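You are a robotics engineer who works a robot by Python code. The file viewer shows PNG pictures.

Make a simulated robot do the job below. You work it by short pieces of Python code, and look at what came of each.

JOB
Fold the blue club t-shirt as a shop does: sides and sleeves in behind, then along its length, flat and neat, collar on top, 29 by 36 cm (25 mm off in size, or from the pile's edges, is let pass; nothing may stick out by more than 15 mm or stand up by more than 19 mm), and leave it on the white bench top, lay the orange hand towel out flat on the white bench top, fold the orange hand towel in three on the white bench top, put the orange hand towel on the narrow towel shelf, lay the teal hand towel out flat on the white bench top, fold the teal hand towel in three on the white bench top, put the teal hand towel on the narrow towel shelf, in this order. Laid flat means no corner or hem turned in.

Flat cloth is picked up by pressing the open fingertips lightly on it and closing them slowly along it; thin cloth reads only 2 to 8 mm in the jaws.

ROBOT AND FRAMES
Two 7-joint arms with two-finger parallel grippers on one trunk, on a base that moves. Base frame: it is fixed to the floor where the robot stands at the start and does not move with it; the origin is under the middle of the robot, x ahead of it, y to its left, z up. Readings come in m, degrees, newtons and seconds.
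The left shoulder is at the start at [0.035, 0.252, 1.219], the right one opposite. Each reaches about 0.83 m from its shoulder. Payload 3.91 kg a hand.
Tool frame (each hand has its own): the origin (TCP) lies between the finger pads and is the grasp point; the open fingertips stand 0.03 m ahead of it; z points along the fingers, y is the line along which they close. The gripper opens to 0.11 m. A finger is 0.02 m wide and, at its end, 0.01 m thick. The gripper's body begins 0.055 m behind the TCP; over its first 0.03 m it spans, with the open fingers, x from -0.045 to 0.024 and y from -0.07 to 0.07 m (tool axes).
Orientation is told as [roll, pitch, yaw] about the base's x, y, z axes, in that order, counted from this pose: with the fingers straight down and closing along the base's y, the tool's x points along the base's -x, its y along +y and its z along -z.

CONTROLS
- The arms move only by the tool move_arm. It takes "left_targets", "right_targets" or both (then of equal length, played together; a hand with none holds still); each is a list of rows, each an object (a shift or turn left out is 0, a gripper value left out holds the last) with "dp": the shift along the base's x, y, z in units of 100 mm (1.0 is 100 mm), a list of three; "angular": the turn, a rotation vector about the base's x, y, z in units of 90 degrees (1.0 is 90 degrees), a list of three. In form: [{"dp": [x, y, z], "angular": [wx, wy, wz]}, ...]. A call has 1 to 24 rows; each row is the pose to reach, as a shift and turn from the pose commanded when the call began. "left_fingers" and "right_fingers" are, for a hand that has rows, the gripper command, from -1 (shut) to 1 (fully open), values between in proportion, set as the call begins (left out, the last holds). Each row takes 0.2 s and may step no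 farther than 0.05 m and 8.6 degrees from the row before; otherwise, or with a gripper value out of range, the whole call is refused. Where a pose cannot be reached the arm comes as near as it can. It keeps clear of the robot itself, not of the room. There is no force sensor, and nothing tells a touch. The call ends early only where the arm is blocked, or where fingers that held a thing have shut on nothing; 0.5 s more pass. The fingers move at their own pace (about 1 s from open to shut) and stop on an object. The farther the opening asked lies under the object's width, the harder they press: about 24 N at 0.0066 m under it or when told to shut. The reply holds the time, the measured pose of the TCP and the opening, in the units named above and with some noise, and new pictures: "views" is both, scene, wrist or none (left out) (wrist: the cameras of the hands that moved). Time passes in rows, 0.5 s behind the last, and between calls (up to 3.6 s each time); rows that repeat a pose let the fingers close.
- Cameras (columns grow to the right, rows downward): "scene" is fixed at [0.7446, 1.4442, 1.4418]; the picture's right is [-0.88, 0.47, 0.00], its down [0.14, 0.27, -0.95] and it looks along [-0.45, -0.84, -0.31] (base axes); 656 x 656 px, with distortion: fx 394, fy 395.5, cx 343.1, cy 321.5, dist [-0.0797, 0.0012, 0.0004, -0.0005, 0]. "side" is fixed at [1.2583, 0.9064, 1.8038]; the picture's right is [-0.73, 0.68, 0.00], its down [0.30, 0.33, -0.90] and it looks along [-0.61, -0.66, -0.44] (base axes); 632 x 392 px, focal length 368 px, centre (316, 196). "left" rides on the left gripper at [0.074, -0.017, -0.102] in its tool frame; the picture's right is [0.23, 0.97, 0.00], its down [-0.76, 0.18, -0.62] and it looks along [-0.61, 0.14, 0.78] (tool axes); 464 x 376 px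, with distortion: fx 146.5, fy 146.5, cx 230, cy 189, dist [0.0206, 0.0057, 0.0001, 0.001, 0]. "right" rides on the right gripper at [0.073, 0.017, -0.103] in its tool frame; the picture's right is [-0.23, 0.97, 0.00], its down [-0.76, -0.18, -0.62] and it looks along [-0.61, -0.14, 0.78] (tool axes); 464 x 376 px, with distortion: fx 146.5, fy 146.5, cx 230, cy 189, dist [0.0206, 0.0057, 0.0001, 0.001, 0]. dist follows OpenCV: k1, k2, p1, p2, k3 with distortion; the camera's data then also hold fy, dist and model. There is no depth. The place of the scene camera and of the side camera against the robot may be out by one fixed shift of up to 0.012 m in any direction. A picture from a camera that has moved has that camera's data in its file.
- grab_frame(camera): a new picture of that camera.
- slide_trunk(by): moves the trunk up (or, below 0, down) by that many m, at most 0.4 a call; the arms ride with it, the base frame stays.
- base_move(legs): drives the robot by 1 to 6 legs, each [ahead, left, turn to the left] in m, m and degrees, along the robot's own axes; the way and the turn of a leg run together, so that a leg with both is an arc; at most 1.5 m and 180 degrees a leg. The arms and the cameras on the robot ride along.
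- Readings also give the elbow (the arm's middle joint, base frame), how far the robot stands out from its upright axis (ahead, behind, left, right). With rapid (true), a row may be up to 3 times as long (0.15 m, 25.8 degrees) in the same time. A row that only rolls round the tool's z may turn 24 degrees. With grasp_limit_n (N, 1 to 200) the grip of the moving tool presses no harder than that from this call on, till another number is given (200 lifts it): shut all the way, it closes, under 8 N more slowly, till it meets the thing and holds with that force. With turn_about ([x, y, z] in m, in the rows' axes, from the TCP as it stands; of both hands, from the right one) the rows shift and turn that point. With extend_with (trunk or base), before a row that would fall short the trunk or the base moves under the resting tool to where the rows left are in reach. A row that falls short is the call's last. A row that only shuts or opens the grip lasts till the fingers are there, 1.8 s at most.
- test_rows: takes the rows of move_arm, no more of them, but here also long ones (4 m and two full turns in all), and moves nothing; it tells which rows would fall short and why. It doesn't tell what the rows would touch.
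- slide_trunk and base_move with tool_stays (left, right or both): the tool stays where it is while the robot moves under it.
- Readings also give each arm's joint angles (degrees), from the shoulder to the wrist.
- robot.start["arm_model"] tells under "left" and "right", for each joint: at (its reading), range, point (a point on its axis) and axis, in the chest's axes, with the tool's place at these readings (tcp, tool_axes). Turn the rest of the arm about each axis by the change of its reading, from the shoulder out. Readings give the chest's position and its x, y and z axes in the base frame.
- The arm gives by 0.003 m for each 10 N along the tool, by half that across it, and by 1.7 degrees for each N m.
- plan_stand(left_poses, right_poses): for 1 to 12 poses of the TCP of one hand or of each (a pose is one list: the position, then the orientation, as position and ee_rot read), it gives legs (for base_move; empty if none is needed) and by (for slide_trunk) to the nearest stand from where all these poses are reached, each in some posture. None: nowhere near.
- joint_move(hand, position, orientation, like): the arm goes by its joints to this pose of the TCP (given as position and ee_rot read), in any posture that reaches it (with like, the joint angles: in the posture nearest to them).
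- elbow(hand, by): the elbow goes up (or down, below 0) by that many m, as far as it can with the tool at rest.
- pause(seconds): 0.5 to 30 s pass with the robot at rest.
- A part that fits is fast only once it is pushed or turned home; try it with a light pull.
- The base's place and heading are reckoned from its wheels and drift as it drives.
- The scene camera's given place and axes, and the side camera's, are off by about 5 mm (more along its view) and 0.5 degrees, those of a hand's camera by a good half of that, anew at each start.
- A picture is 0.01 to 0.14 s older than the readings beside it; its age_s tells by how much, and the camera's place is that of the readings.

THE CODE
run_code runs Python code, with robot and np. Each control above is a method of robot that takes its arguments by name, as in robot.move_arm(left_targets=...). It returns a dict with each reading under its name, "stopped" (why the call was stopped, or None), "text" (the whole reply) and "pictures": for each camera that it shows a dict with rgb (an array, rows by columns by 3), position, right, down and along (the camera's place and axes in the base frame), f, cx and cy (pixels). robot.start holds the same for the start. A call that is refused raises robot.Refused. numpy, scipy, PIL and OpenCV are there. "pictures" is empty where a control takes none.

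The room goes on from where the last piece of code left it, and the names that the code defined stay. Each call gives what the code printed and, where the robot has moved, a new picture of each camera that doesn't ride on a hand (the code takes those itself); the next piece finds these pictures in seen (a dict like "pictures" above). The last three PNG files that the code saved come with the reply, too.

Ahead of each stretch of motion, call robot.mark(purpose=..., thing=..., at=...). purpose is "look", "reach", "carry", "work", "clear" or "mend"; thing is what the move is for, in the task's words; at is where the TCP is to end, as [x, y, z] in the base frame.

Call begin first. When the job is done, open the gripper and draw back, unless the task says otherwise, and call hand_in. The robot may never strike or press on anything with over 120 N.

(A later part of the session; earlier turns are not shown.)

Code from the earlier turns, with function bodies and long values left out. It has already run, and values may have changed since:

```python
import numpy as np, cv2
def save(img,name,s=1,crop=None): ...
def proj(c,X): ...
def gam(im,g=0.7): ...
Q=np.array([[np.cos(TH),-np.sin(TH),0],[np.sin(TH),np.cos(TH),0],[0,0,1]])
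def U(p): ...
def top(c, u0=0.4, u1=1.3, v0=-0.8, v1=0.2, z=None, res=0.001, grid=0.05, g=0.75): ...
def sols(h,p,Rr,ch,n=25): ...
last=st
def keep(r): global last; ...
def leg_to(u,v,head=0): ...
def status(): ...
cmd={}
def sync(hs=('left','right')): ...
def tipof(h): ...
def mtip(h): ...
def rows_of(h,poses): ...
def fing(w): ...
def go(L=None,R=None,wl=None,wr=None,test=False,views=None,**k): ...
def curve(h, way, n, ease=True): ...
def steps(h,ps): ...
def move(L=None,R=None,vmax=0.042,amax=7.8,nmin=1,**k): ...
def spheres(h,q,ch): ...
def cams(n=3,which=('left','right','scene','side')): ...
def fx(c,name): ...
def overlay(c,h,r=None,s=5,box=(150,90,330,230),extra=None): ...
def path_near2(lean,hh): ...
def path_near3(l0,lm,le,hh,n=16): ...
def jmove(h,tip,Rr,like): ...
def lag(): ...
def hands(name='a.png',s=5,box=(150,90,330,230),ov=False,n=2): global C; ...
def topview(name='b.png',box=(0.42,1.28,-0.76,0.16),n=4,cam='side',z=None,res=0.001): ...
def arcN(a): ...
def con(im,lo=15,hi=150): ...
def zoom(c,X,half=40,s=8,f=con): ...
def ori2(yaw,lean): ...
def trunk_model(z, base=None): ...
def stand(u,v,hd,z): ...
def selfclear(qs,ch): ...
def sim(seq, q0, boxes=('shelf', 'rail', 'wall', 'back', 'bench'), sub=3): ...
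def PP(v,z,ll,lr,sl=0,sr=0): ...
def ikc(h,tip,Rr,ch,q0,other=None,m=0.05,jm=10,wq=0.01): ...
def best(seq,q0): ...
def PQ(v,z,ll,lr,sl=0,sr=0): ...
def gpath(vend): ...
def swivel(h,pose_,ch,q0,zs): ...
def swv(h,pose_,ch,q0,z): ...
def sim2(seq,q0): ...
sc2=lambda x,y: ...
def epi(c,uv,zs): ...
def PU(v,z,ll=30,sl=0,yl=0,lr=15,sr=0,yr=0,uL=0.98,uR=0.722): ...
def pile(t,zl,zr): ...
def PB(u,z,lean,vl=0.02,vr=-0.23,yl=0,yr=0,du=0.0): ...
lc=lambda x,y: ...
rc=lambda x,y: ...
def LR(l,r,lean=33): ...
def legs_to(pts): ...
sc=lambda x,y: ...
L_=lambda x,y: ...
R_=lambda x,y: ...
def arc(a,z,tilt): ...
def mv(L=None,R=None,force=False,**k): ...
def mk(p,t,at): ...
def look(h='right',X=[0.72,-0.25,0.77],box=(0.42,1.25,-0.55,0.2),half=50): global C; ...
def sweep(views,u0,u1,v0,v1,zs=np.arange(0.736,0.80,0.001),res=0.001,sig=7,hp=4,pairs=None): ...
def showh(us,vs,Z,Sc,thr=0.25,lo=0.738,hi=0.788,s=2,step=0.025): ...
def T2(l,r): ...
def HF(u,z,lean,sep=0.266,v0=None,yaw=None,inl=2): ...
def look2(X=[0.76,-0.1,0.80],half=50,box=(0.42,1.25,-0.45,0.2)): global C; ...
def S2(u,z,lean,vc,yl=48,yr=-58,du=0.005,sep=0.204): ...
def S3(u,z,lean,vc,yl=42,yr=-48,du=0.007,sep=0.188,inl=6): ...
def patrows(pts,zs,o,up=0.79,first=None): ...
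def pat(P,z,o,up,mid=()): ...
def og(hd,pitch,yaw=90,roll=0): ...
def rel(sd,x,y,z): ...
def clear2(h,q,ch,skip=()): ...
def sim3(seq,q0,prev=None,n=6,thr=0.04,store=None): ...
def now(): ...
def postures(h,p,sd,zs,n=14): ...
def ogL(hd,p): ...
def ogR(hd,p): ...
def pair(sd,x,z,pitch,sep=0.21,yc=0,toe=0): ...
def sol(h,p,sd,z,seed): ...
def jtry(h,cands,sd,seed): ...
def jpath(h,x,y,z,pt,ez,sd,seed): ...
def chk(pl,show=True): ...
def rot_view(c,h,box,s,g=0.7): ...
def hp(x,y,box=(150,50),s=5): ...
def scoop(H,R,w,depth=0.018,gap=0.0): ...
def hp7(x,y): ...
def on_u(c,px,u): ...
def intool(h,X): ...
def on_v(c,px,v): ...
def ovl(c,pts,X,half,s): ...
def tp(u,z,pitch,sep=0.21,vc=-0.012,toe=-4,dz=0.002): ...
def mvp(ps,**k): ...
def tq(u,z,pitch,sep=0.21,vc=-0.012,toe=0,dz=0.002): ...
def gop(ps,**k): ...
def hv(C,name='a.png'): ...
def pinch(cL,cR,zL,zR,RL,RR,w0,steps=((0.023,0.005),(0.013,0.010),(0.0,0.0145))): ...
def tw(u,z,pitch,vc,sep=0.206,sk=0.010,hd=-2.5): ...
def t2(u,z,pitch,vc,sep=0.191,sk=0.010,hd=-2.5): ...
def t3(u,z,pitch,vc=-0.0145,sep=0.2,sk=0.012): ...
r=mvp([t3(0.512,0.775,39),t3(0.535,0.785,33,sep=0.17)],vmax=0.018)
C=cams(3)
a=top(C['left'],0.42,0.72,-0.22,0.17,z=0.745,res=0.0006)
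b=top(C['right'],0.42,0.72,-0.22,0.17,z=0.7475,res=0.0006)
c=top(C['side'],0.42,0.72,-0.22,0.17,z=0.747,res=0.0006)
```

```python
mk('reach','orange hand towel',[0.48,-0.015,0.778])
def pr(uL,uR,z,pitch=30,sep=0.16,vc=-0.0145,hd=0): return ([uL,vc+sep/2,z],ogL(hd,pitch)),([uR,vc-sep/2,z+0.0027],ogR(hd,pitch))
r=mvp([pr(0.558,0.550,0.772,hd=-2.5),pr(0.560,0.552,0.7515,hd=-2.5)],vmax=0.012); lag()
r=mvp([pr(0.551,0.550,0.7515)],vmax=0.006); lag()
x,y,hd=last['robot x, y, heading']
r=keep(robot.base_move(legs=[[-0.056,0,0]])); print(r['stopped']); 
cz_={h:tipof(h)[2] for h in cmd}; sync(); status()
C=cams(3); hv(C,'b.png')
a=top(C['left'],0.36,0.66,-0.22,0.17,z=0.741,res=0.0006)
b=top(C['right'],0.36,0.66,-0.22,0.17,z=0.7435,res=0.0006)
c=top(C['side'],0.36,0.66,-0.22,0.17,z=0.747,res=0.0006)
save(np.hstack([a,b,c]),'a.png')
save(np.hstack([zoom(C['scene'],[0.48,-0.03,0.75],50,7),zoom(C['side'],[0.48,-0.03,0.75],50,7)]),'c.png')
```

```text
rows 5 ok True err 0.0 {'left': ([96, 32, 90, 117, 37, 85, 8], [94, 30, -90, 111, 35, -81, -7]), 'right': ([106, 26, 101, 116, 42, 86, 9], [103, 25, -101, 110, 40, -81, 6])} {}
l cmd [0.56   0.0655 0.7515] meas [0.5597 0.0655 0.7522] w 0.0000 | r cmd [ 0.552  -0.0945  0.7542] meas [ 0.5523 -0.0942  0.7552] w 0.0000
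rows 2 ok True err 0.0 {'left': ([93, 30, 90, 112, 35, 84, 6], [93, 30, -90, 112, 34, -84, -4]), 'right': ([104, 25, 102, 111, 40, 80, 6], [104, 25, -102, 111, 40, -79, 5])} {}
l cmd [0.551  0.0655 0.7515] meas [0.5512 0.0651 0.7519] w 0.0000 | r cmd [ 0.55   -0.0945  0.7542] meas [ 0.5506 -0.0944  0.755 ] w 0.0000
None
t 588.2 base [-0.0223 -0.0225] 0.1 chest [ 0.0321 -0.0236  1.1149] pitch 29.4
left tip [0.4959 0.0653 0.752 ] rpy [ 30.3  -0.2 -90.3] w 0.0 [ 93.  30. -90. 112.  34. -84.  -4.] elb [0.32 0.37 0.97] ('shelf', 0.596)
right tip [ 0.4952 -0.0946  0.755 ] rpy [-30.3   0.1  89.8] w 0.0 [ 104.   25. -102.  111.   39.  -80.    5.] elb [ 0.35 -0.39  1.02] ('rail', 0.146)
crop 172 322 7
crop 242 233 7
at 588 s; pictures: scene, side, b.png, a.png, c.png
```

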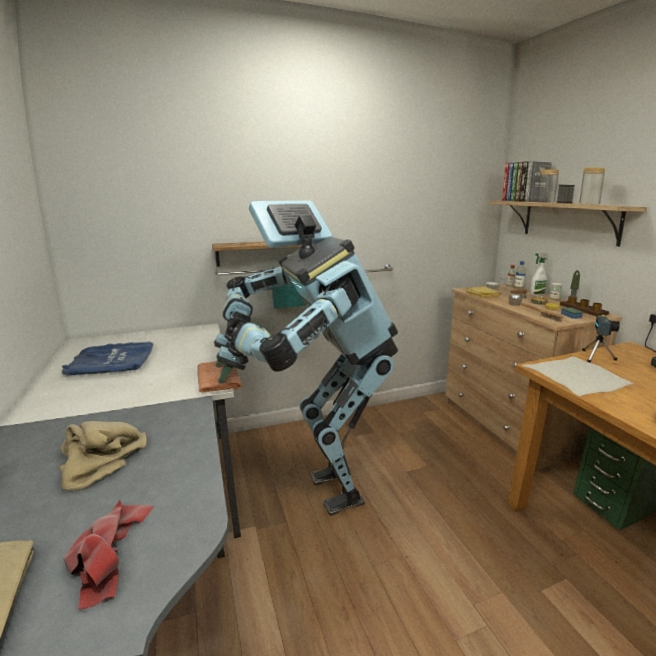

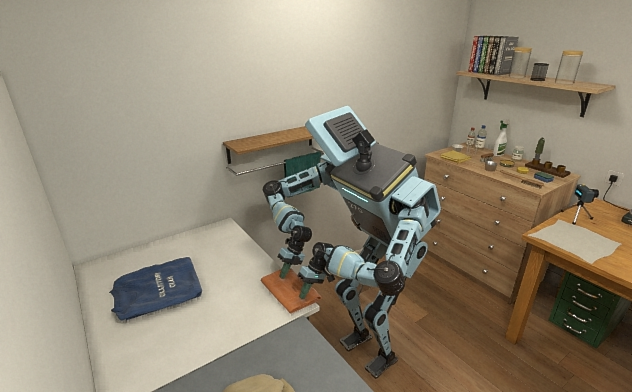

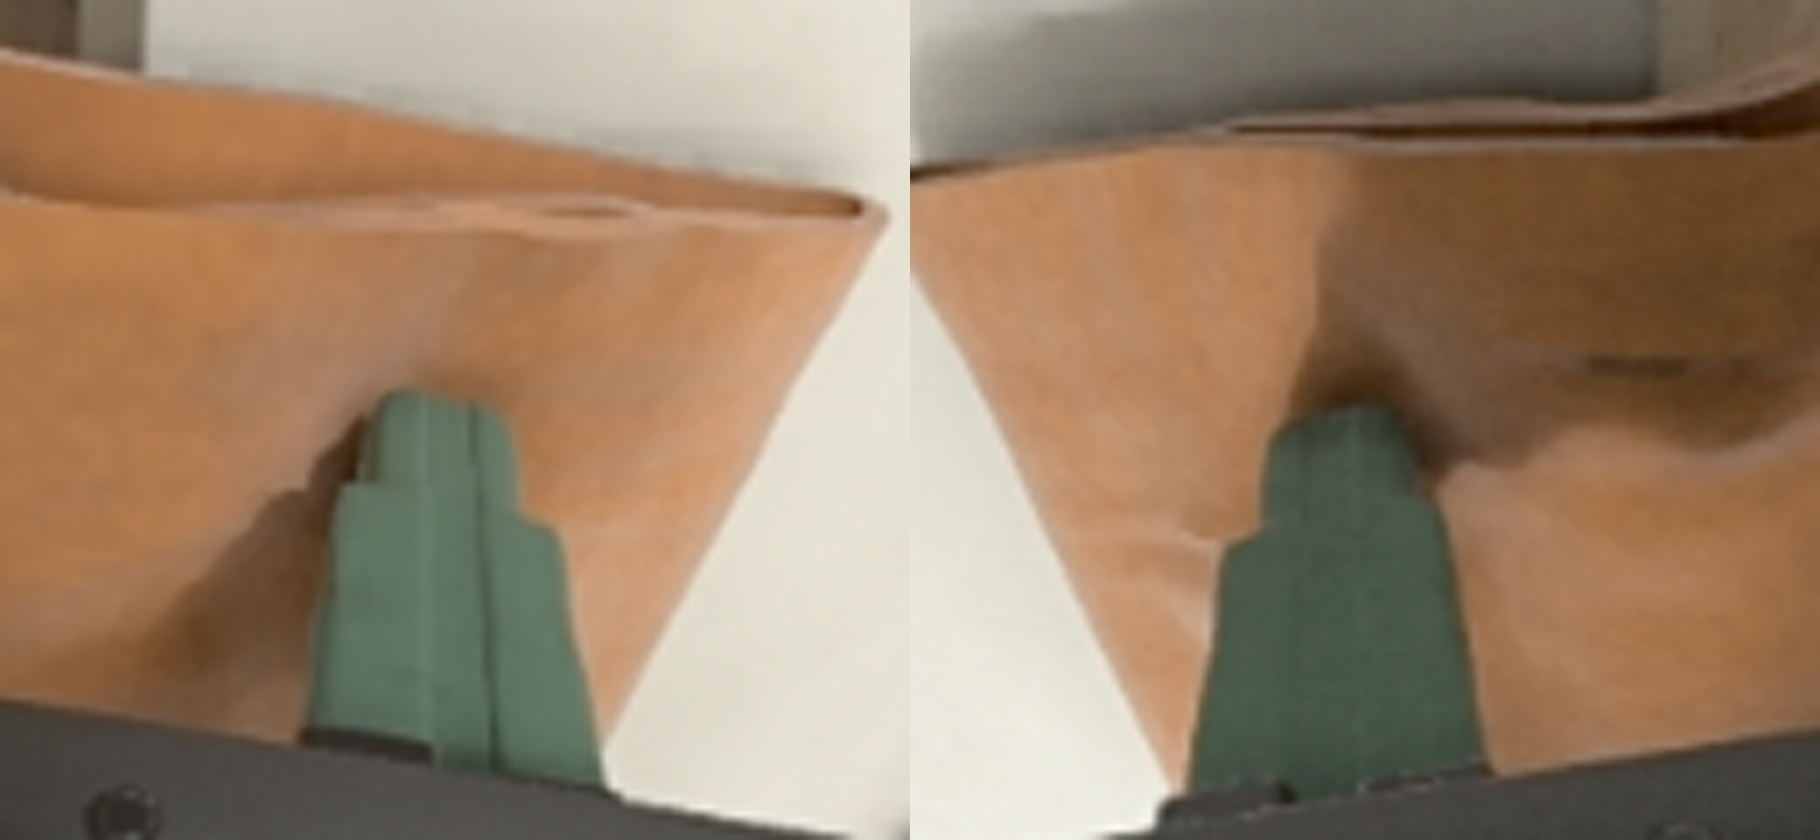

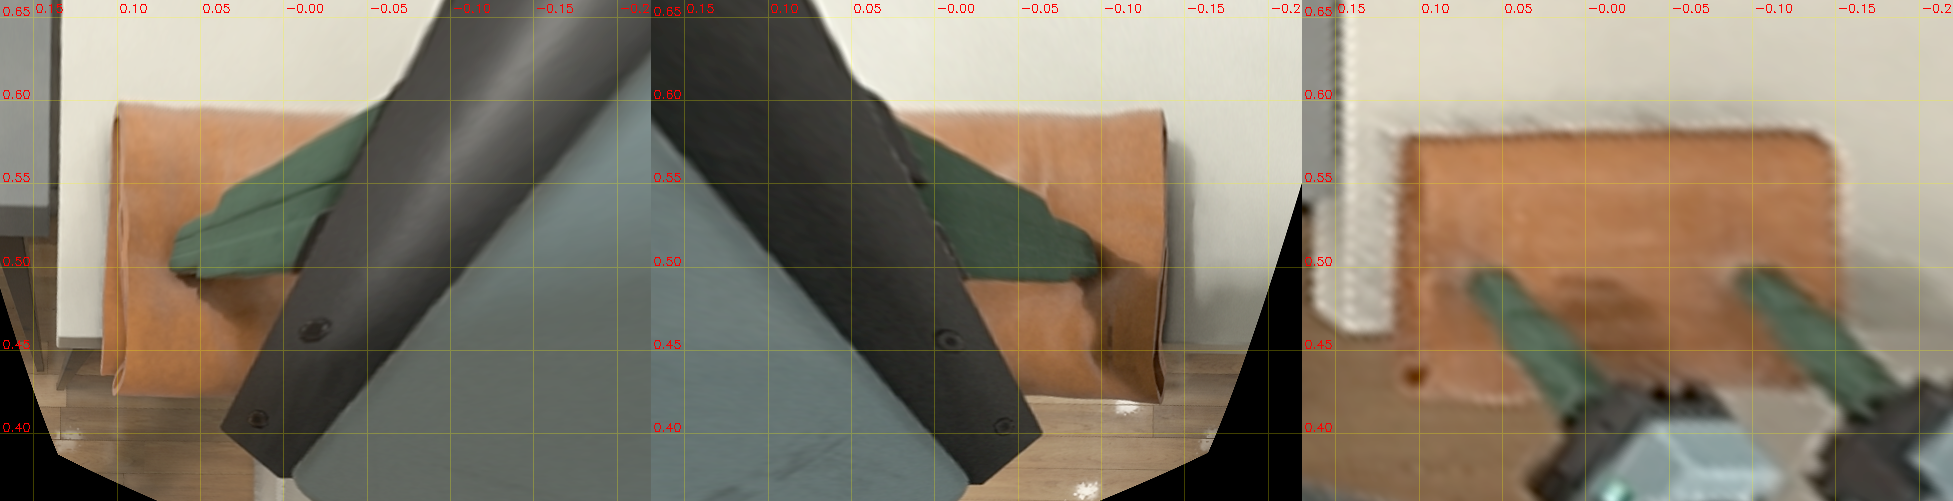

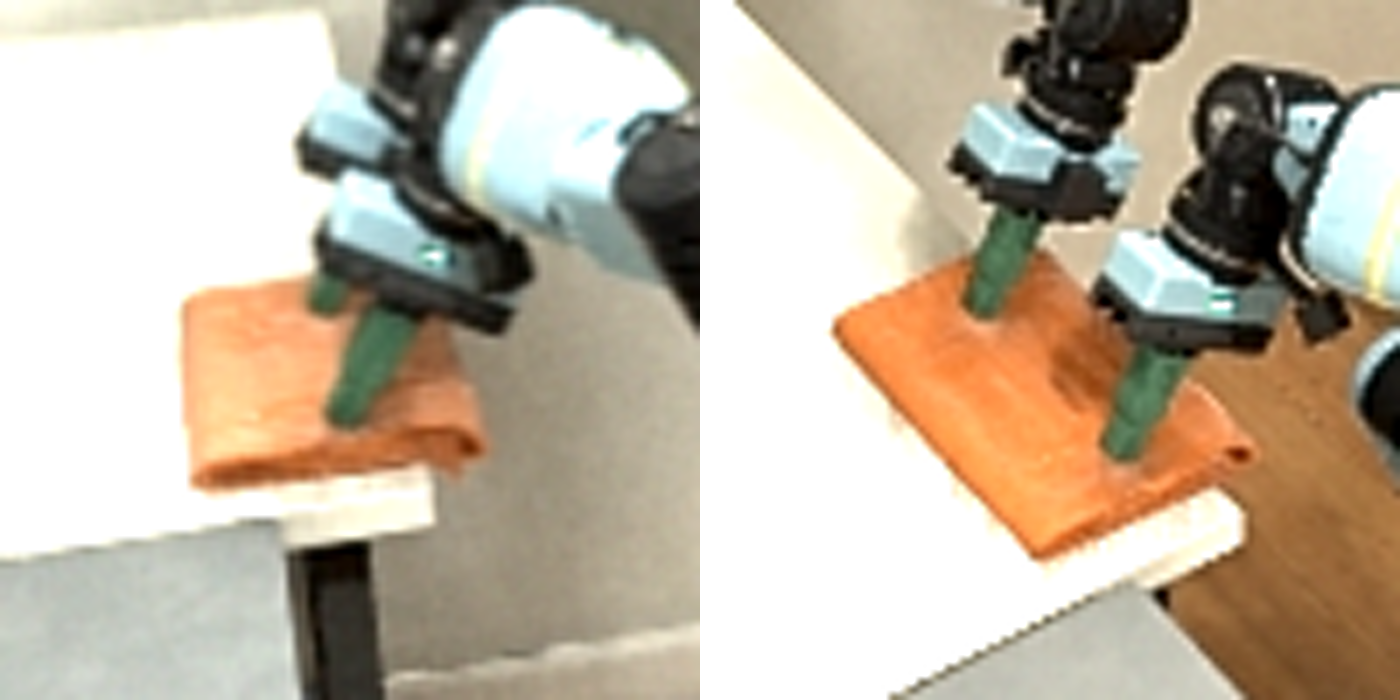

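```python
q0,pv=now(); S0=pv[0]
def pc(u,z,pitch,sep=0.17,vc=-0.0145,toe=0): return ([u,vc+sep/2,z],ogL(-toe,pitch)),([u,vc-sep/2,z+0.0027],ogR(toe,pitch))
for toe in (0,5):
  for P in (72,78):
    print('---',toe,P)
    seq=[(S0,)+pc(0.482,0.7515,30,0.16),(S0,)+pc(0.47,0.785,38,toe=toe/3),(S0,)+pc(0.42,0.795,58,toe=toe*0.7),(S0,)+pc(0.40,0.765,P-4,toe=toe),(S0,)+pc(0.402,0.74,P,toe=toe),(S0,)+pc(0.449,0.742,P,toe=toe),(S0,)+pc(0.50,0.88,P,toe=toe)]
    sim3(seq,q0,pv)
```

```text
--- 0 72
(-0.022, -0.023, 0.1, 1.115) [0.48 0.07 0.75] [ 0.48 -0.09  0.75]  {}
       l [ 92  30 -90 114  34 -85  -3] j6 83-85 j4<113 [0.32 0.37 0.97] r [ 103   26 -102  112   39  -80    6] j6 79-80 j4<112 [ 0.34 -0.39  1.02]
(-0.022, -0.023, 0.1, 1.115) [0.47 0.07 0.78] [ 0.47 -0.1   0.79]  {}
       l [ 93  31 -91 122  26 -90   1] j6 85-90 j4<122 [0.31 0.38 0.97] r [ 105   27 -103  121   31  -86   12] j6 81-86 j4<121 [ 0.34 -0.4   1.02]
(-0.022, -0.023, 0.1, 1.115) [0.42 0.07 0.8 ] [ 0.42 -0.1   0.8 ]  {}
       l [  88   30 -104  132   -6 -103   11] j6 92-102 j4<132 [0.3  0.37 0.94] r [ 100   23 -115  131    3 -105   24] j6 89-105 j4<131 [ 0.34 -0.38  0.99]
(-0.022, -0.023, 0.1, 1.115) [0.4  0.07 0.76] [ 0.4  -0.1   0.77]  {}
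       l [  83   27 -114  127  -25 -106   16] j6 103-106 j4<131 [0.29 0.36 0.91] r [  94   18 -125  126  -13 -112   29] j6 106-111 j4<130 [ 0.33 -0.36  0.96]
(-0.022, -0.023, 0.1, 1.115) [0.4  0.07 0.74] [ 0.4  -0.1   0.74]  {}
       l [  80   26 -117  121  -31 -105   20] j6 104-105 j4<126 [0.28 0.35 0.9 ] r [  91   17 -129  120  -19 -112   32] j6 111-111 j4<125 [ 0.33 -0.35  0.94]
(-0.022, -0.023, 0.1, 1.115) [0.45 0.07 0.74] [ 0.45 -0.1   0.74]  {}
       l [  84   27 -114  117  -26  -98   20] j6 97-103 j4<120 [0.29 0.35 0.92] r [  95   18 -126  116  -16 -104   32] j6 103-110 j4<119 [ 0.33 -0.36  0.96]
(-0.022, -0.023, 0.1, 1.115) [0.5  0.07 0.88] [ 0.5  -0.1   0.88]  {}
       l [  98   31 -102  128   -9  -99    9] j6 98-98 j4<128 [0.32 0.37 0.99] r [ 110   24 -114  127    0 -101   22] j6 101-103 j4<127 [ 0.36 -0.39  1.05]
--- 0 78
(-0.022, -0.023, 0.1, 1.115) [0.48 0.07 0.75] [ 0.48 -0.09  0.75]  {}
       l [ 92  30 -90 114  34 -85  -3] j6 83-85 j4<113 [0.32 0.37 0.97] r [ 103   26 -102  112   39  -80    6] j6 79-80 j4<112 [ 0.34 -0.39  1.02]
(-0.022, -0.023, 0.1, 1.115) [0.47 0.07 0.78] [ 0.47 -0.1   0.79]  {}
       l [ 93  31 -91 122  26 -90   1] j6 85-90 j4<122 [0.31 0.38 0.97] r [ 105   27 -103  121   31  -86   12] j6 81-86 j4<121 [ 0.34 -0.4   1.02]
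(-0.022, -0.023, 0.1, 1.115) [0.42 0.07 0.8 ] [ 0.42 -0.1   0.8 ]  {}
       l [  88   30 -104  132   -6 -103   11] j6 92-102 j4<132 [0.3  0.37 0.94] r [ 100   23 -115  131    3 -105   24] j6 89-105 j4<131 [ 0.34 -0.38  0.99]
(-0.022, -0.023, 0.1, 1.115) [0.4  0.07 0.76] [ 0.4  -0.1   0.77]  {}
       l [  82   26 -117  124  -32 -108   18] j6 103-107 j4<131 [0.28 0.35 0.91] r [  89   19 -124  123  -24 -113   25] j6 106-112 j4<130 [ 0.32 -0.36  0.93]
(-0.022, -0.023, 0.1, 1.115) [0.4  0.07 0.74] [ 0.4  -0.1   0.74]  {}
       l [  80   24 -120  117  -37 -107   21] j6 106-107 j4<123 [0.28 0.34 0.9 ] r [  86   18 -127  116  -29 -112   28] j6 112-112 j4<122 [ 0.31 -0.35  0.92]
(-0.022, -0.023, 0.1, 1.115) [0.45 0.07 0.74] [ 0.45 -0.1   0.74]  {}
       l [  83   25 -117  113  -33 -100   23] j6 100-105 j4<116 [0.29 0.35 0.91] r [  90   19 -124  112  -26 -105   29] j6 105-111 j4<115 [ 0.32 -0.36  0.93]
(-0.022, -0.023, 0.1, 1.115) [0.5  0.07 0.88] [ 0.5  -0.1   0.88]  {}
       l [  97   30 -106  127  -17 -100   11] j6 99-100 j4<127 [0.32 0.37 0.99] r [ 105   25 -113  126  -11 -103   18] j6 103-105 j4<125 [ 0.35 -0.39  1.02]
--- 5 72
(-0.022, -0.023, 0.1, 1.115) [0.48 0.07 0.75] [ 0.48 -0.09  0.75]  {}
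       l [ 92  30 -90 114  34 -85  -3] j6 83-85 j4<113 [0.32 0.37 0.97] r [ 103   26 -102  112   39  -80    6] j6 79-80 j4<112 [ 0.34 -0.39  1.02]
(-0.022, -0.023, 0.1, 1.115) [0.47 0.07 0.78] [ 0.47 -0.1   0.79]  {}
       l [ 93  32 -91 123  26 -89   0] j6 85-88 j4<122 [0.31 0.38 0.98] r [ 105   28 -103  121   31  -85   10] j6 80-85 j4<121 [ 0.34 -0.41  1.03]
(-0.022, -0.023, 0.1, 1.115) [0.42 0.07 0.8 ] [ 0.42 -0.1   0.8 ]  {}
       l [  87   32 -104  133   -8  -99    9] j6 90-98 j4<133 [0.29 0.38 0.94] r [ 100   25 -115  132    0 -101   21] j6 87-101 j4<132 [ 0.34 -0.39  0.99]
(-0.022, -0.023, 0.1, 1.115) [0.4  0.07 0.76] [ 0.4  -0.1   0.77]  {}
       l [  82   31 -114  129  -28 -100   14] j6 98-99 j4<133 [0.28 0.38 0.92] r [  94   22 -126  128  -18 -106   26] j6 102-106 j4<131 [ 0.33 -0.38  0.96]
(-0.022, -0.023, 0.1, 1.115) [0.4  0.07 0.74] [ 0.4  -0.1   0.74]  {}
       l [  80   30 -117  122  -34  -98   17] j6 98-99 j4<127 [0.27 0.37 0.9 ] r [  91   20 -129  122  -24 -106   29] j6 106-106 j4<126 [ 0.32 -0.37  0.94]
(-0.022, -0.023, 0.1, 1.115) [0.45 0.07 0.74] [ 0.45 -0.1   0.74]  {}
       l [  83   30 -114  118  -30  -92   18] j6 91-97 j4<121 [0.28 0.37 0.92] r [  95   22 -126  117  -20  -98   29] j6 98-104 j4<120 [ 0.33 -0.37  0.96]
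(-0.022, -0.023, 0.1, 1.115) [0.5  0.07 0.88] [ 0.5  -0.1   0.88]  {}
       l [  98   34 -102  130  -10  -92    7] j6 91-92 j4<130 [0.31 0.39 1.  ] r [ 111   28 -115  129   -3  -95   20] j6 95-98 j4<129 [ 0.35 -0.4   1.05]
--- 5 78
(-0.022, -0.023, 0.1, 1.115) [0.48 0.07 0.75] [ 0.48 -0.09  0.75]  {}
       l [ 92  30 -90 114  34 -85  -3] j6 83-85 j4<113 [0.32 0.37 0.97] r [ 103   26 -102  112   39  -80    6] j6 79-80 j4<112 [ 0.34 -0.39  1.02]
(-0.022, -0.023, 0.1, 1.115) [0.47 0.07 0.78] [ 0.47 -0.1   0.79]  {}
       l [ 93  32 -91 123  26 -89   0] j6 85-88 j4<122 [0.31 0.38 0.98] r [ 105   28 -103  121   31  -85   10] j6 80-85 j4<121 [ 0.34 -0.41  1.03]
(-0.022, -0.023, 0.1, 1.115) [0.42 0.07 0.8 ] [ 0.42 -0.1   0.8 ]  {}
       l [  87   32 -104  133   -8  -99    9] j6 90-98 j4<133 [0.29 0.38 0.94] r [ 100   25 -115  132    0 -101   21] j6 87-101 j4<132 [ 0.34 -0.39  0.99]
(-0.022, -0.023, 0.1, 1.115) [0.4  0.07 0.76] [ 0.4  -0.1   0.77]  {}
       l [  81   30 -117  126  -35 -101   16] j6 99-101 j4<132 [0.28 0.37 0.91] r [  93   20 -129  125  -24 -109   27] j6 102-109 j4<131 [ 0.33 -0.37  0.95]
(-0.022, -0.023, 0.1, 1.115) [0.4  0.07 0.74] [ 0.4  -0.1   0.74]  {}
       l [  79   28 -119  119  -41 -100   20] j6 100-100 j4<124 [0.27 0.37 0.9 ] r [  90   18 -132  118  -30 -109   30] j6 109-109 j4<123 [ 0.32 -0.36  0.93]
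(-0.022, -0.023, 0.1, 1.115) [0.45 0.07 0.74] [ 0.45 -0.1   0.74]  {}
       l [  82   29 -116  115  -37  -94   21] j6 93-99 j4<118 [0.28 0.37 0.91] r [  93   20 -129  114  -26 -102   32] j6 101-108 j4<117 [ 0.33 -0.36  0.95]
(-0.022, -0.023, 0.1, 1.115) [0.5  0.07 0.88] [ 0.5  -0.1   0.88]  {}
       l [  97   34 -106  129  -19  -93   10] j6 93-93 j4<128 [0.31 0.39 0.99] r [ 110   26 -118  128  -11  -98   22] j6 98-101 j4<127 [ 0.35 -0.4   1.04]
at 588 s; pictures: none, as the robot has not moved
```

```python
mk('reach','orange hand towel',[0.42,-0.015,0.752])
r=go([([0.489,0.0653,0.7515],ogL(0,30)),([0.482,0.0653,0.7515],ogL(0,30)),([0.482,0.0653,0.7515],ogL(0,30)),([0.482,0.0653,0.763],ogL(0,31)),([0.477,0.067,0.783],ogL(-1,36))],
     [([0.489,-0.0946,0.7542],ogR(0,30)),([0.483,-0.0946,0.7542],ogR(0,30)),([0.483,-0.0946,0.7542],ogR(0,30)),([0.483,-0.0946,0.7657],ogR(0,31)),([0.477,-0.096,0.7857],ogR(1,36))])
r=mvp([pc(0.445,0.805,48,toe=2),pc(0.408,0.795,62,toe=3.5),pc(0.396,0.768,71,toe=4),pc(0.396,0.742,75,toe=4)],vmax=0.025,wl=0.056,wr=0.056)
status()
C=cams(3)
save(np.hstack([rot_view(C[h],h,(130,80,330,230),4.5) for h in('left','right')]),'b.png')
save(np.hstack([zoom(C['scene'],[0.45,-0.03,0.75],50,7),zoom(C['side'],[0.45,-0.03,0.75],50,7)]),'c.png')
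```

```text
rows 8 ok False err 0.0 {'left': ([93, 33, 119, 135, 38, 104, 19], [80, 28, -119, 122, -38, -103, 19]), 'right': ([105, 27, 131, 133, 29, 111, 30], [91, 17, -131, 121, -26, -111, 30])} {}
NOT RUN
t 590.3 base [-0.0222 -0.0225] 0.1 chest [ 0.0323 -0.0235  1.1149] pitch 29.4
left tip [0.477  0.0668 0.783 ] rpy [ 35.7   0.  -90.8] w 0.0 [ 94.  31. -90. 121.  29. -89.  -1.] elb [0.32 0.38 0.98] ('shelf', 0.592)
right tip [ 0.4758 -0.0956  0.7861] rpy [-36.1  -0.1  91.2] w 0.0 [ 105.   27. -102.  120.   34.  -85.    9.] elb [ 0.35 -0.4   1.02] ('rail', 0.136)
crop 180 321 7
crop 248 231 7
at 590 s; pictures: scene, side, b.png, c.png
```

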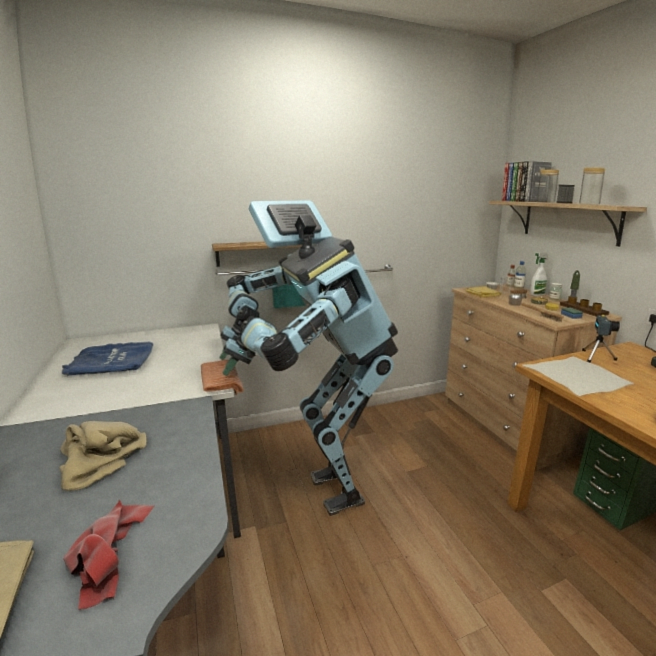

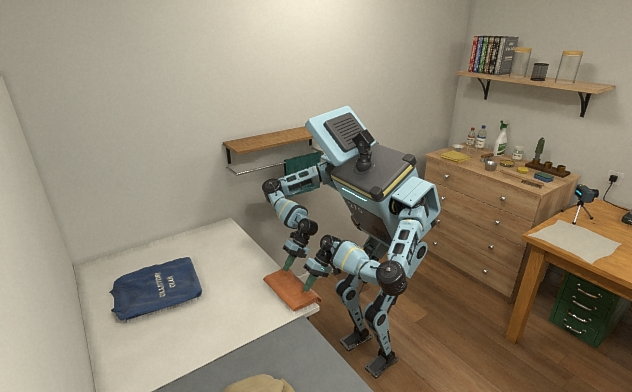

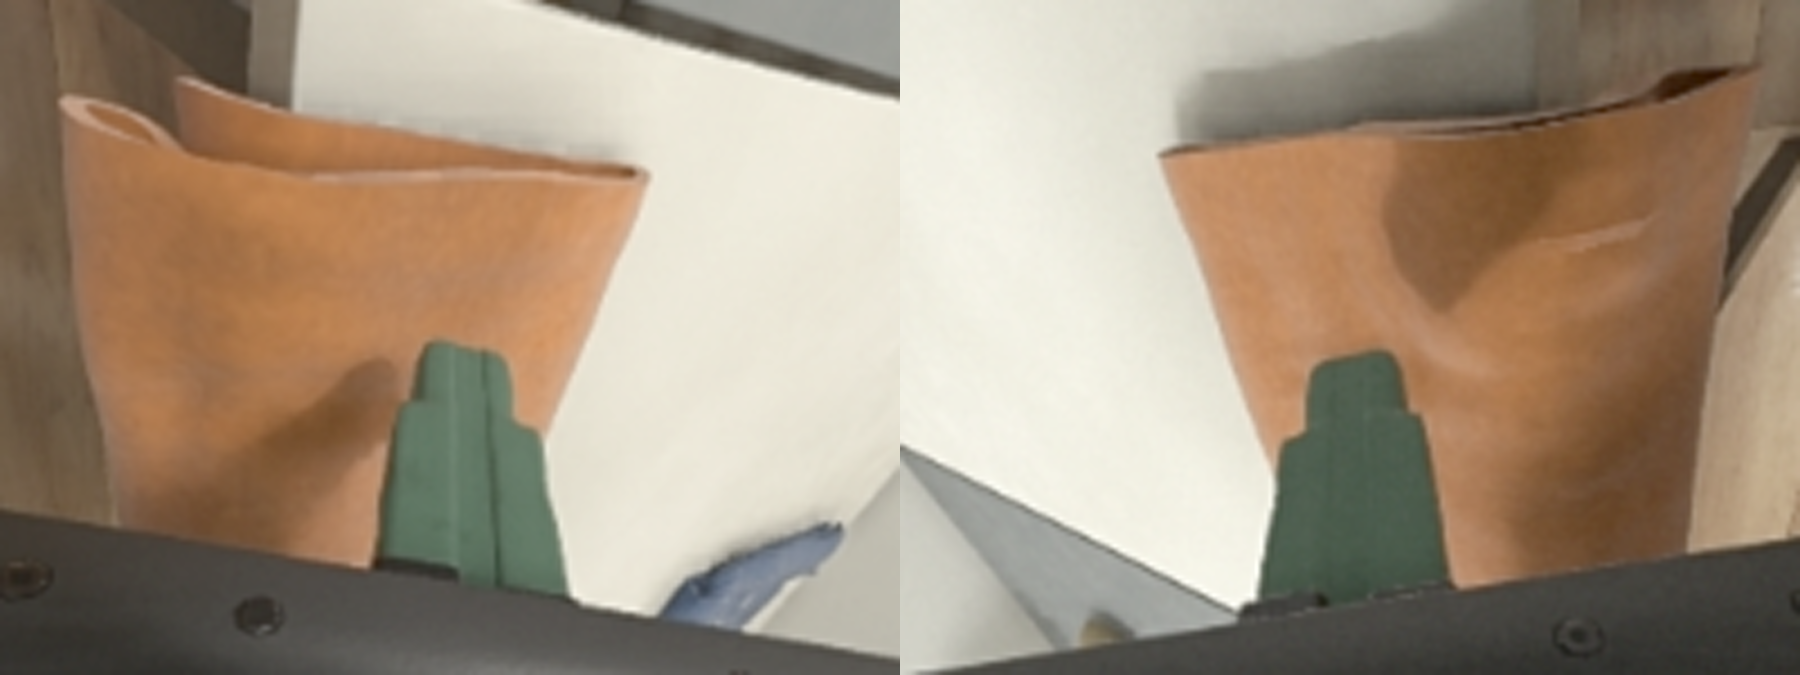

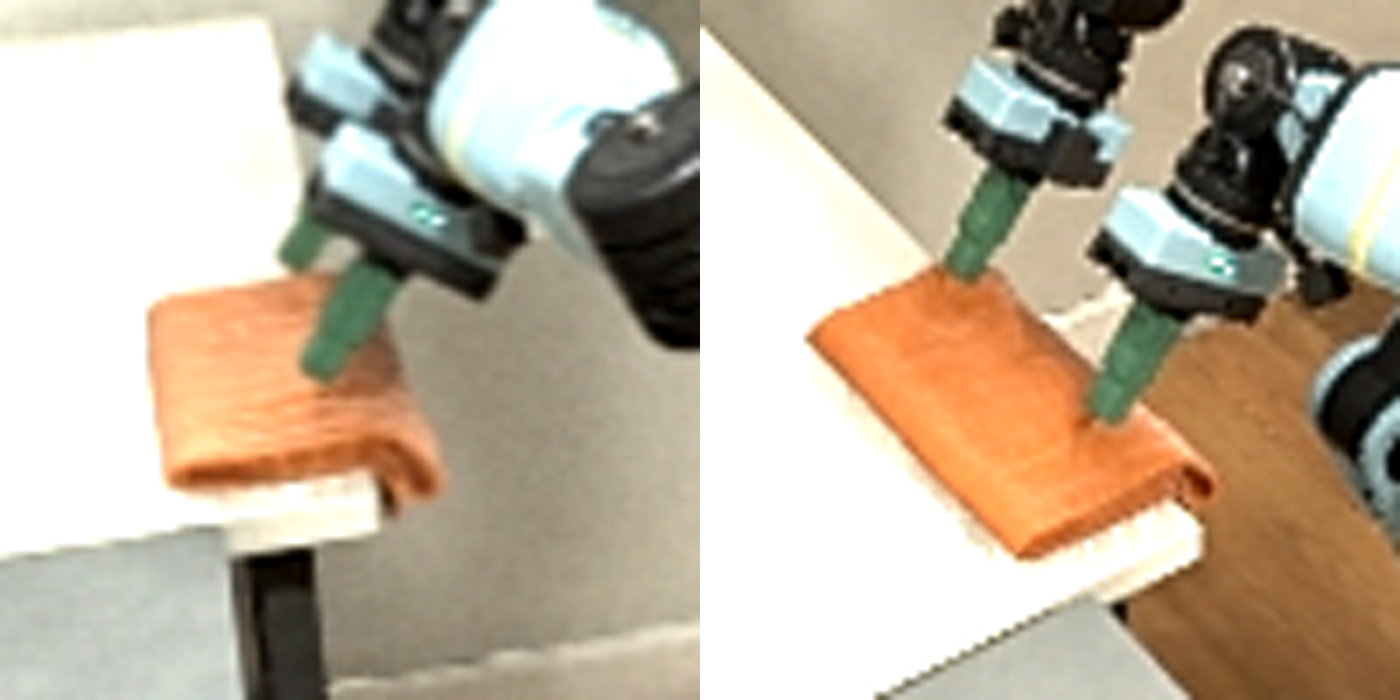

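```python
C0=C
r=mvp([pc(0.452,0.81,47,toe=2),pc(0.418,0.80,61,toe=4),pc(0.408,0.767,70,toe=5),pc(0.411,0.728,75,toe=5)],vmax=0.025,wl=0.08,wr=0.08)
status()
C=cams(3)
save(np.hstack([rot_view(C[h],h,(130,80,330,260),4.5) for h in('left','right')]),'b.png')
save(np.hstack([zoom(C['scene'],[0.44,0.08,0.73],35,10),zoom(C['side'],[0.44,0.08,0.73],35,10)]),'c.png')
```

```text
rows 9 ok True err 0.0 {'left': ([94, 33, 119, 135, 38, 101, 20], [80, 29, -119, 118, -38, -98, 20]), 'right': ([106, 28, 131, 133, 30, 107, 31], [91, 19, -131, 117, -27, -106, 31])} {}
t 592.6 base [-0.0222 -0.0225] 0.1 chest [ 0.0325 -0.0235  1.1143] pitch 29.4
left tip [0.4106 0.0703 0.7279] rpy [ 75.1   0.1 -94.8] w 0.0799 [  80.   29. -119.  118.  -38.  -99.   20.] elb [0.28 0.36 0.9 ] ('rail', 0.639)
right tip [ 0.4103 -0.0994  0.7311] rpy [-74.9  -0.1  95. ] w 0.0799 [  84.   23. -123.  118.  -33. -102.   23.] elb [ 0.3  -0.39  0.91] ('rail', 0.153)
crop 200 351 10
crop 279 263 10
at 593 s; pictures: scene, side, b.png, c.png
```

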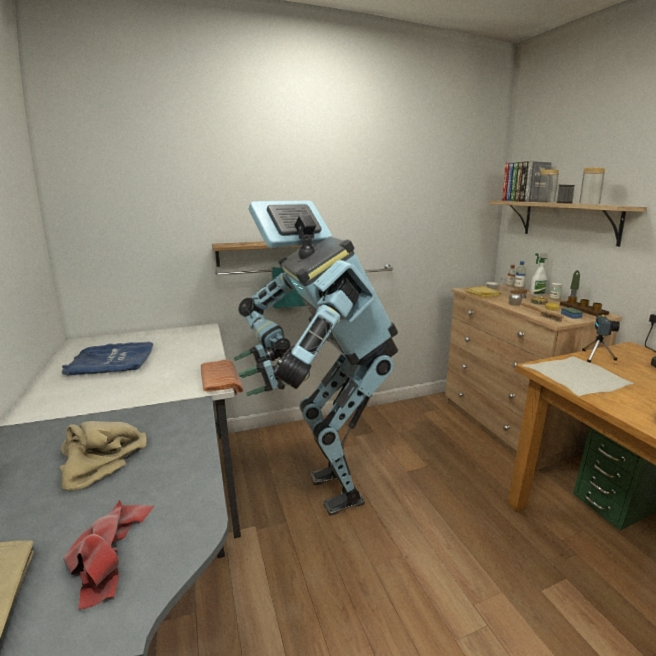

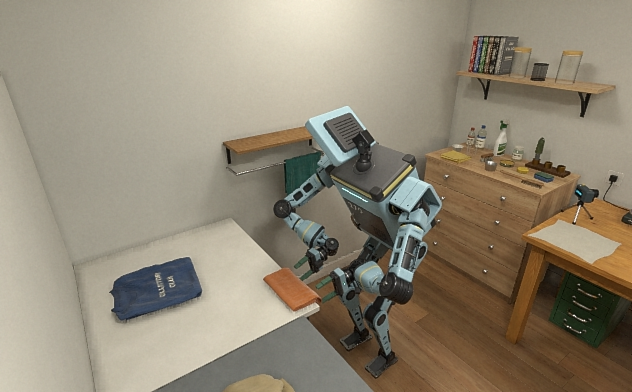

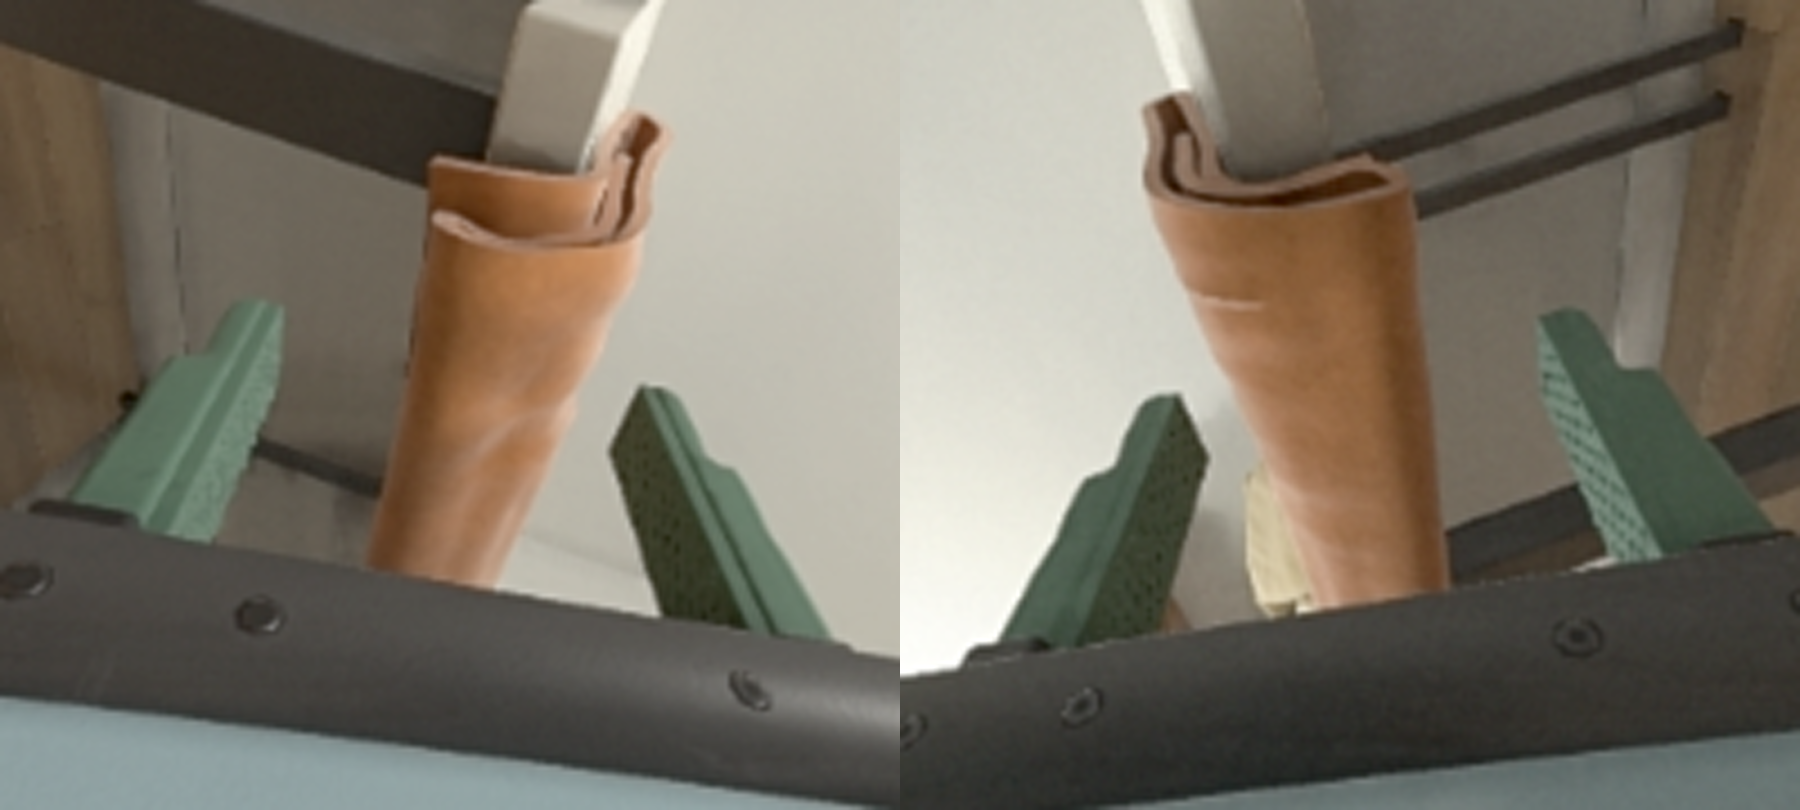

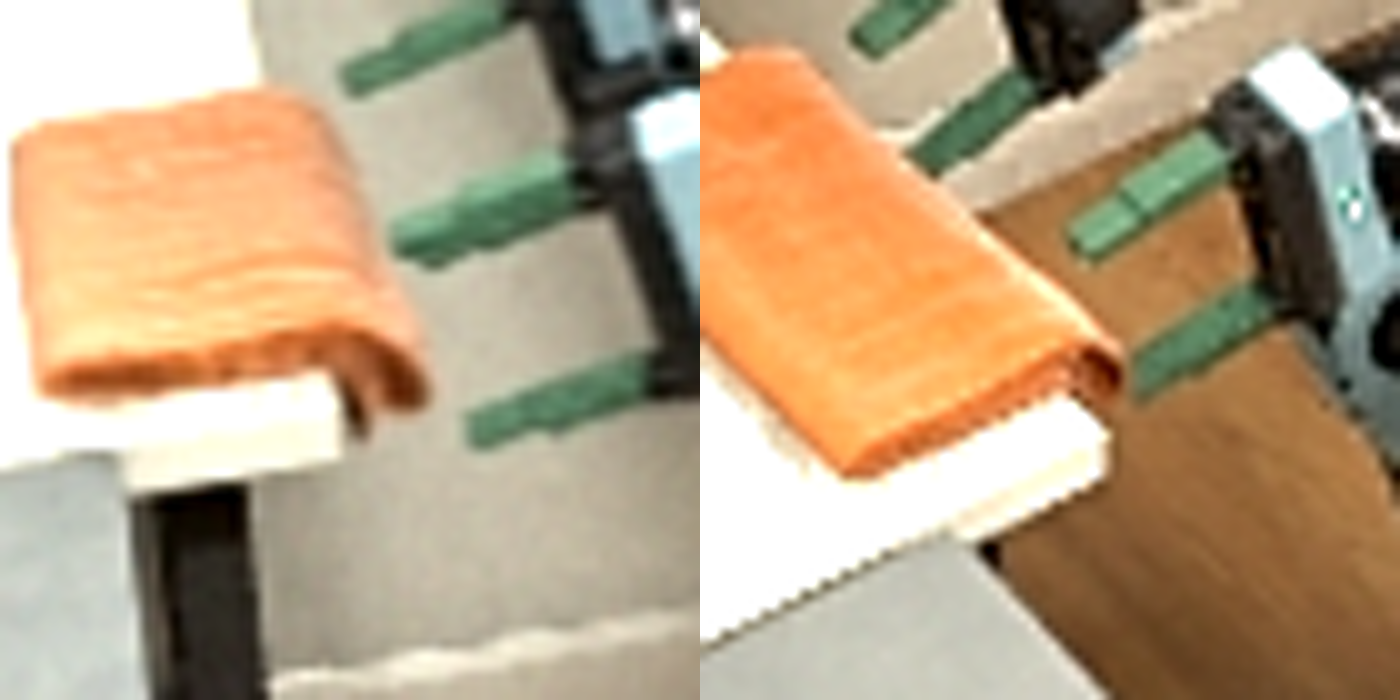

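```python
def prof(c,v,u0=0.38,u1=0.52,z0=0.66,z1=0.79,res=0.0002,g=0.8):
    us=np.arange(u0,u1,res); zs=np.arange(z1,z0,-res); ZZ,UU=np.meshgrid(zs,us,indexing='ij')
    X=np.stack([UU.ravel(),np.full(UU.size,v),ZZ.ravel()],1)@Q.T
    uv=proj(c,X).reshape(len(zs),len(us),2).astype(np.float32)
    im=gam(cv2.remap(c['rgb'],uv[...,0],uv[...,1],cv2.INTER_CUBIC),g).copy(); ov=im.copy()
    for u in np.arange(np.ceil(u0/0.01)*0.01,u1,0.01):
        x=int(round((u-u0)/res)); cv2.line(ov,(x,0),(x,im.shape[0]),(255,255,0),1)
        for I in(im,ov): cv2.putText(I,'%.2f'%u,(x+2,12),0,0.4,(255,0,0),1)
    for z in np.arange(np.ceil(z0/0.01)*0.01,z1,0.01):
        y=int(round((z1-z)/res)); cv2.line(ov,(0,y),(im.shape[1],y),(255,255,0),1)
        for I in(im,ov): cv2.putText(I,'%.2f'%z,(2,y-2),0,0.4,(255,0,0),1)
    return cv2.addWeighted(im,0.75,ov,0.25,0)
save(np.hstack([prof(C['left'],0.109),prof(C['left'],0.135),prof(C['right'],-0.137)]),'a.png')
save(np.hstack([prof(C['scene'],0.109),prof(C['scene'],0.135),prof(C['left'],0.098)]),'b.png')
for h in('left','right'): print(U(C[h]['position']))
```

```text
[0.2834 0.1541 0.7481]
[ 0.287 -0.184  0.752]
at 593 s; pictures: none, as the robot has not moved
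```

```python
import os
print(os.getcwd(), [(f,os.path.getsize(f)) for f in os.listdir('.') if f.endswith('.png')][:20])
save(np.hstack([prof(C['left'],0.109),prof(C['right'],-0.137)]),'p1.png')
save(np.hstack([prof(C['scene'],0.109),prof(C['left'],0.135)]),'p2.png')
```

```text
/workdir/runs/start0 [('a.png', 627941), ('c.png', 620464), ('b.png', 656921)]
at 593 s; pictures: p1.png, p2.png
```

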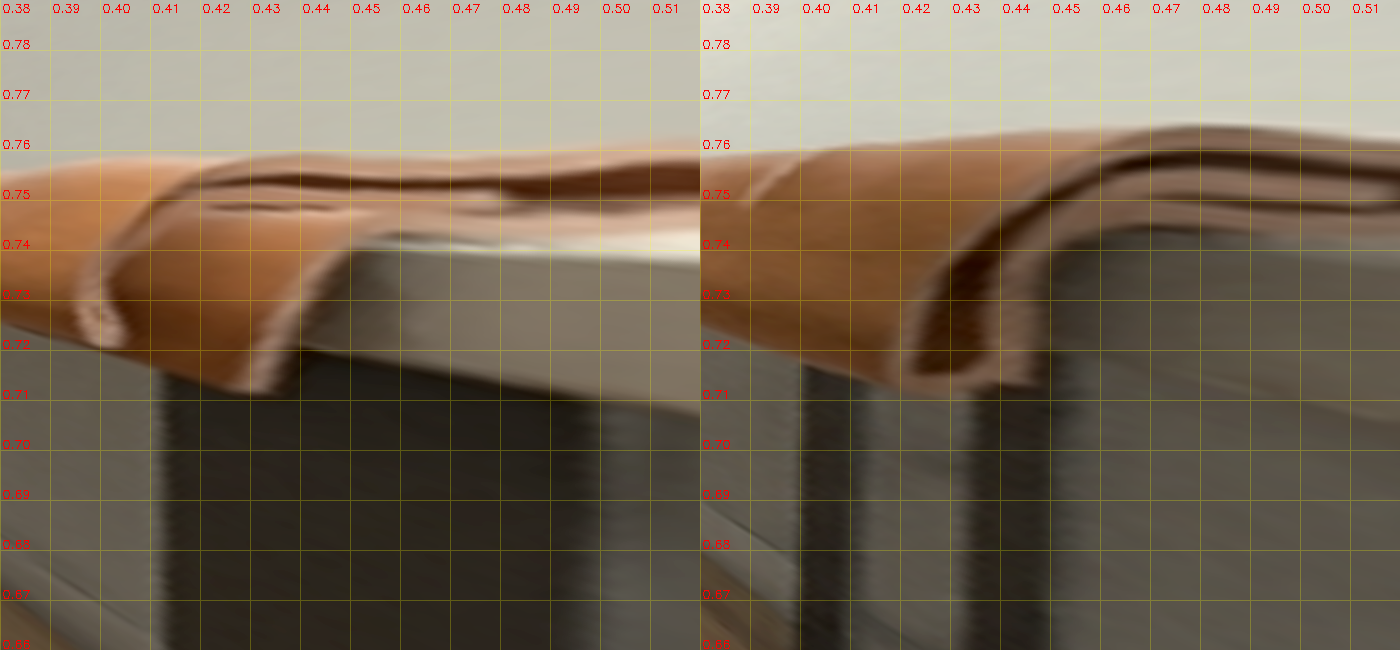

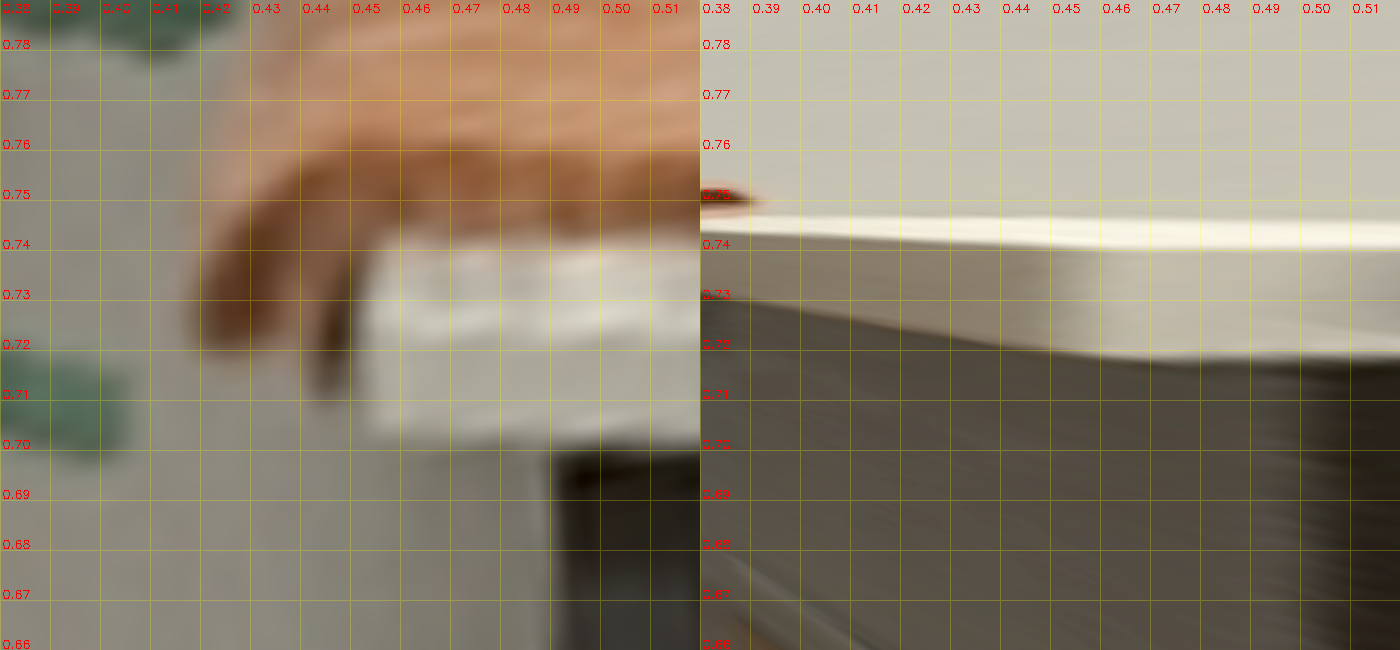

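```python
save(np.hstack([prof(C['left'],0.0805,0.36,0.50),prof(C['right'],-0.1095,0.36,0.50)]),'p1.png')
for h in('left','right'):
    t=mtip(h); Rr=cmd[h][1]; w=last[h+'_grip_width']; y=Rr[:,1]*np.sign(Rr[2,1])
    print(h,(t-y*w/2).round(4),(t+y*w/2).round(4))
q0,pv=now(); S0=pv[0]
for P in (82,88):
    seq=[(S0,)+pc(0.44,0.73,P-4,toe=4),(S0,)+pc(0.467,0.735,P,toe=4),(S0,)+pc(0.452,0.75,P,toe=4),(S0,)+pc(0.50,0.88,P-4,toe=4)]
    sim3(seq,q0,pv)
```

```text
left [0.4003 0.0712 0.6893] [0.4209 0.0694 0.7665]
right [ 0.4    -0.1003  0.6925] [ 0.4206 -0.0985  0.7697]
(-0.022, -0.023, 0.1, 1.114) [0.44 0.07 0.73] [ 0.44 -0.1   0.73]  {}
       l [  81   28 -117  113  -38  -96   22] j6 95-97 j4<117 [0.28 0.36 0.91] r [  85   23 -122  113  -33  -99   25] j6 99-101 j4<116 [ 0.3  -0.38  0.92]
(-0.022, -0.023, 0.1, 1.114) [0.47 0.07 0.74] [ 0.47 -0.1   0.74]  {}
       l [  82   27 -117  109  -39  -93   24] j6 93-95 j4<112 [0.28 0.36 0.91] r [  86   22 -122  108  -35  -97   27] j6 97-99 j4<111 [ 0.3  -0.38  0.92]
(-0.022, -0.023, 0.1, 1.114) [0.45 0.07 0.75] [ 0.45 -0.1   0.75]  {}
       l [  82   28 -117  113  -40  -96   22] j6 93-96 j4<113 [0.28 0.36 0.91] r [  86   23 -122  113  -35 -100   25] j6 97-100 j4<112 [ 0.3  -0.38  0.92]
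(-0.022, -0.023, 0.1, 1.114) [0.5  0.07 0.88] [ 0.5  -0.1   0.88]  {}
       l [  97   33 -105  128  -19  -95   10] j6 94-96 j4<128 [0.32 0.39 0.99] r [ 101   29 -109  127  -15  -98   14] j6 97-100 j4<127 [ 0.33 -0.41  1.  ]
(-0.022, -0.023, 0.1, 1.114) [0.44 0.07 0.73] [ 0.44 -0.1   0.73]  {}
       l [  79   26 -119  109  -44  -98   25] j6 97-97 j4<116 [0.28 0.35 0.9 ] r [  84   22 -124  109  -39 -102   27] j6 101-101 j4<115 [ 0.3  -0.37  0.91]
(-0.022, -0.023, 0.1, 1.114) [0.47 0.07 0.74] [ 0.47 -0.1   0.74]  {}
       l [  81   25 -119  105  -46  -96   27] j6 95-97 j4<108 [0.28 0.35 0.9 ] r [  85   21 -123  104  -41 -100   29] j6 99-101 j4<107 [ 0.3  -0.37  0.91]
(-0.022, -0.023, 0.1, 1.114) [0.45 0.07 0.75] [ 0.45 -0.1   0.75]  {}
       l [  81   26 -119  109  -46  -98   24] j6 96-98 j4<109 [0.28 0.35 0.9 ] r [  85   22 -124  108  -41 -103   27] j6 100-102 j4<108 [ 0.3  -0.37  0.91]
(-0.022, -0.023, 0.1, 1.114) [0.5  0.07 0.88] [ 0.5  -0.1   0.88]  {}
       l [  96   32 -108  126  -27  -96   12] j6 95-97 j4<126 [0.31 0.38 0.98] r [ 100   28 -113  125  -24  -99   16] j6 99-102 j4<125 [ 0.33 -0.4   1.  ]
at 593 s; pictures: p1.png
```

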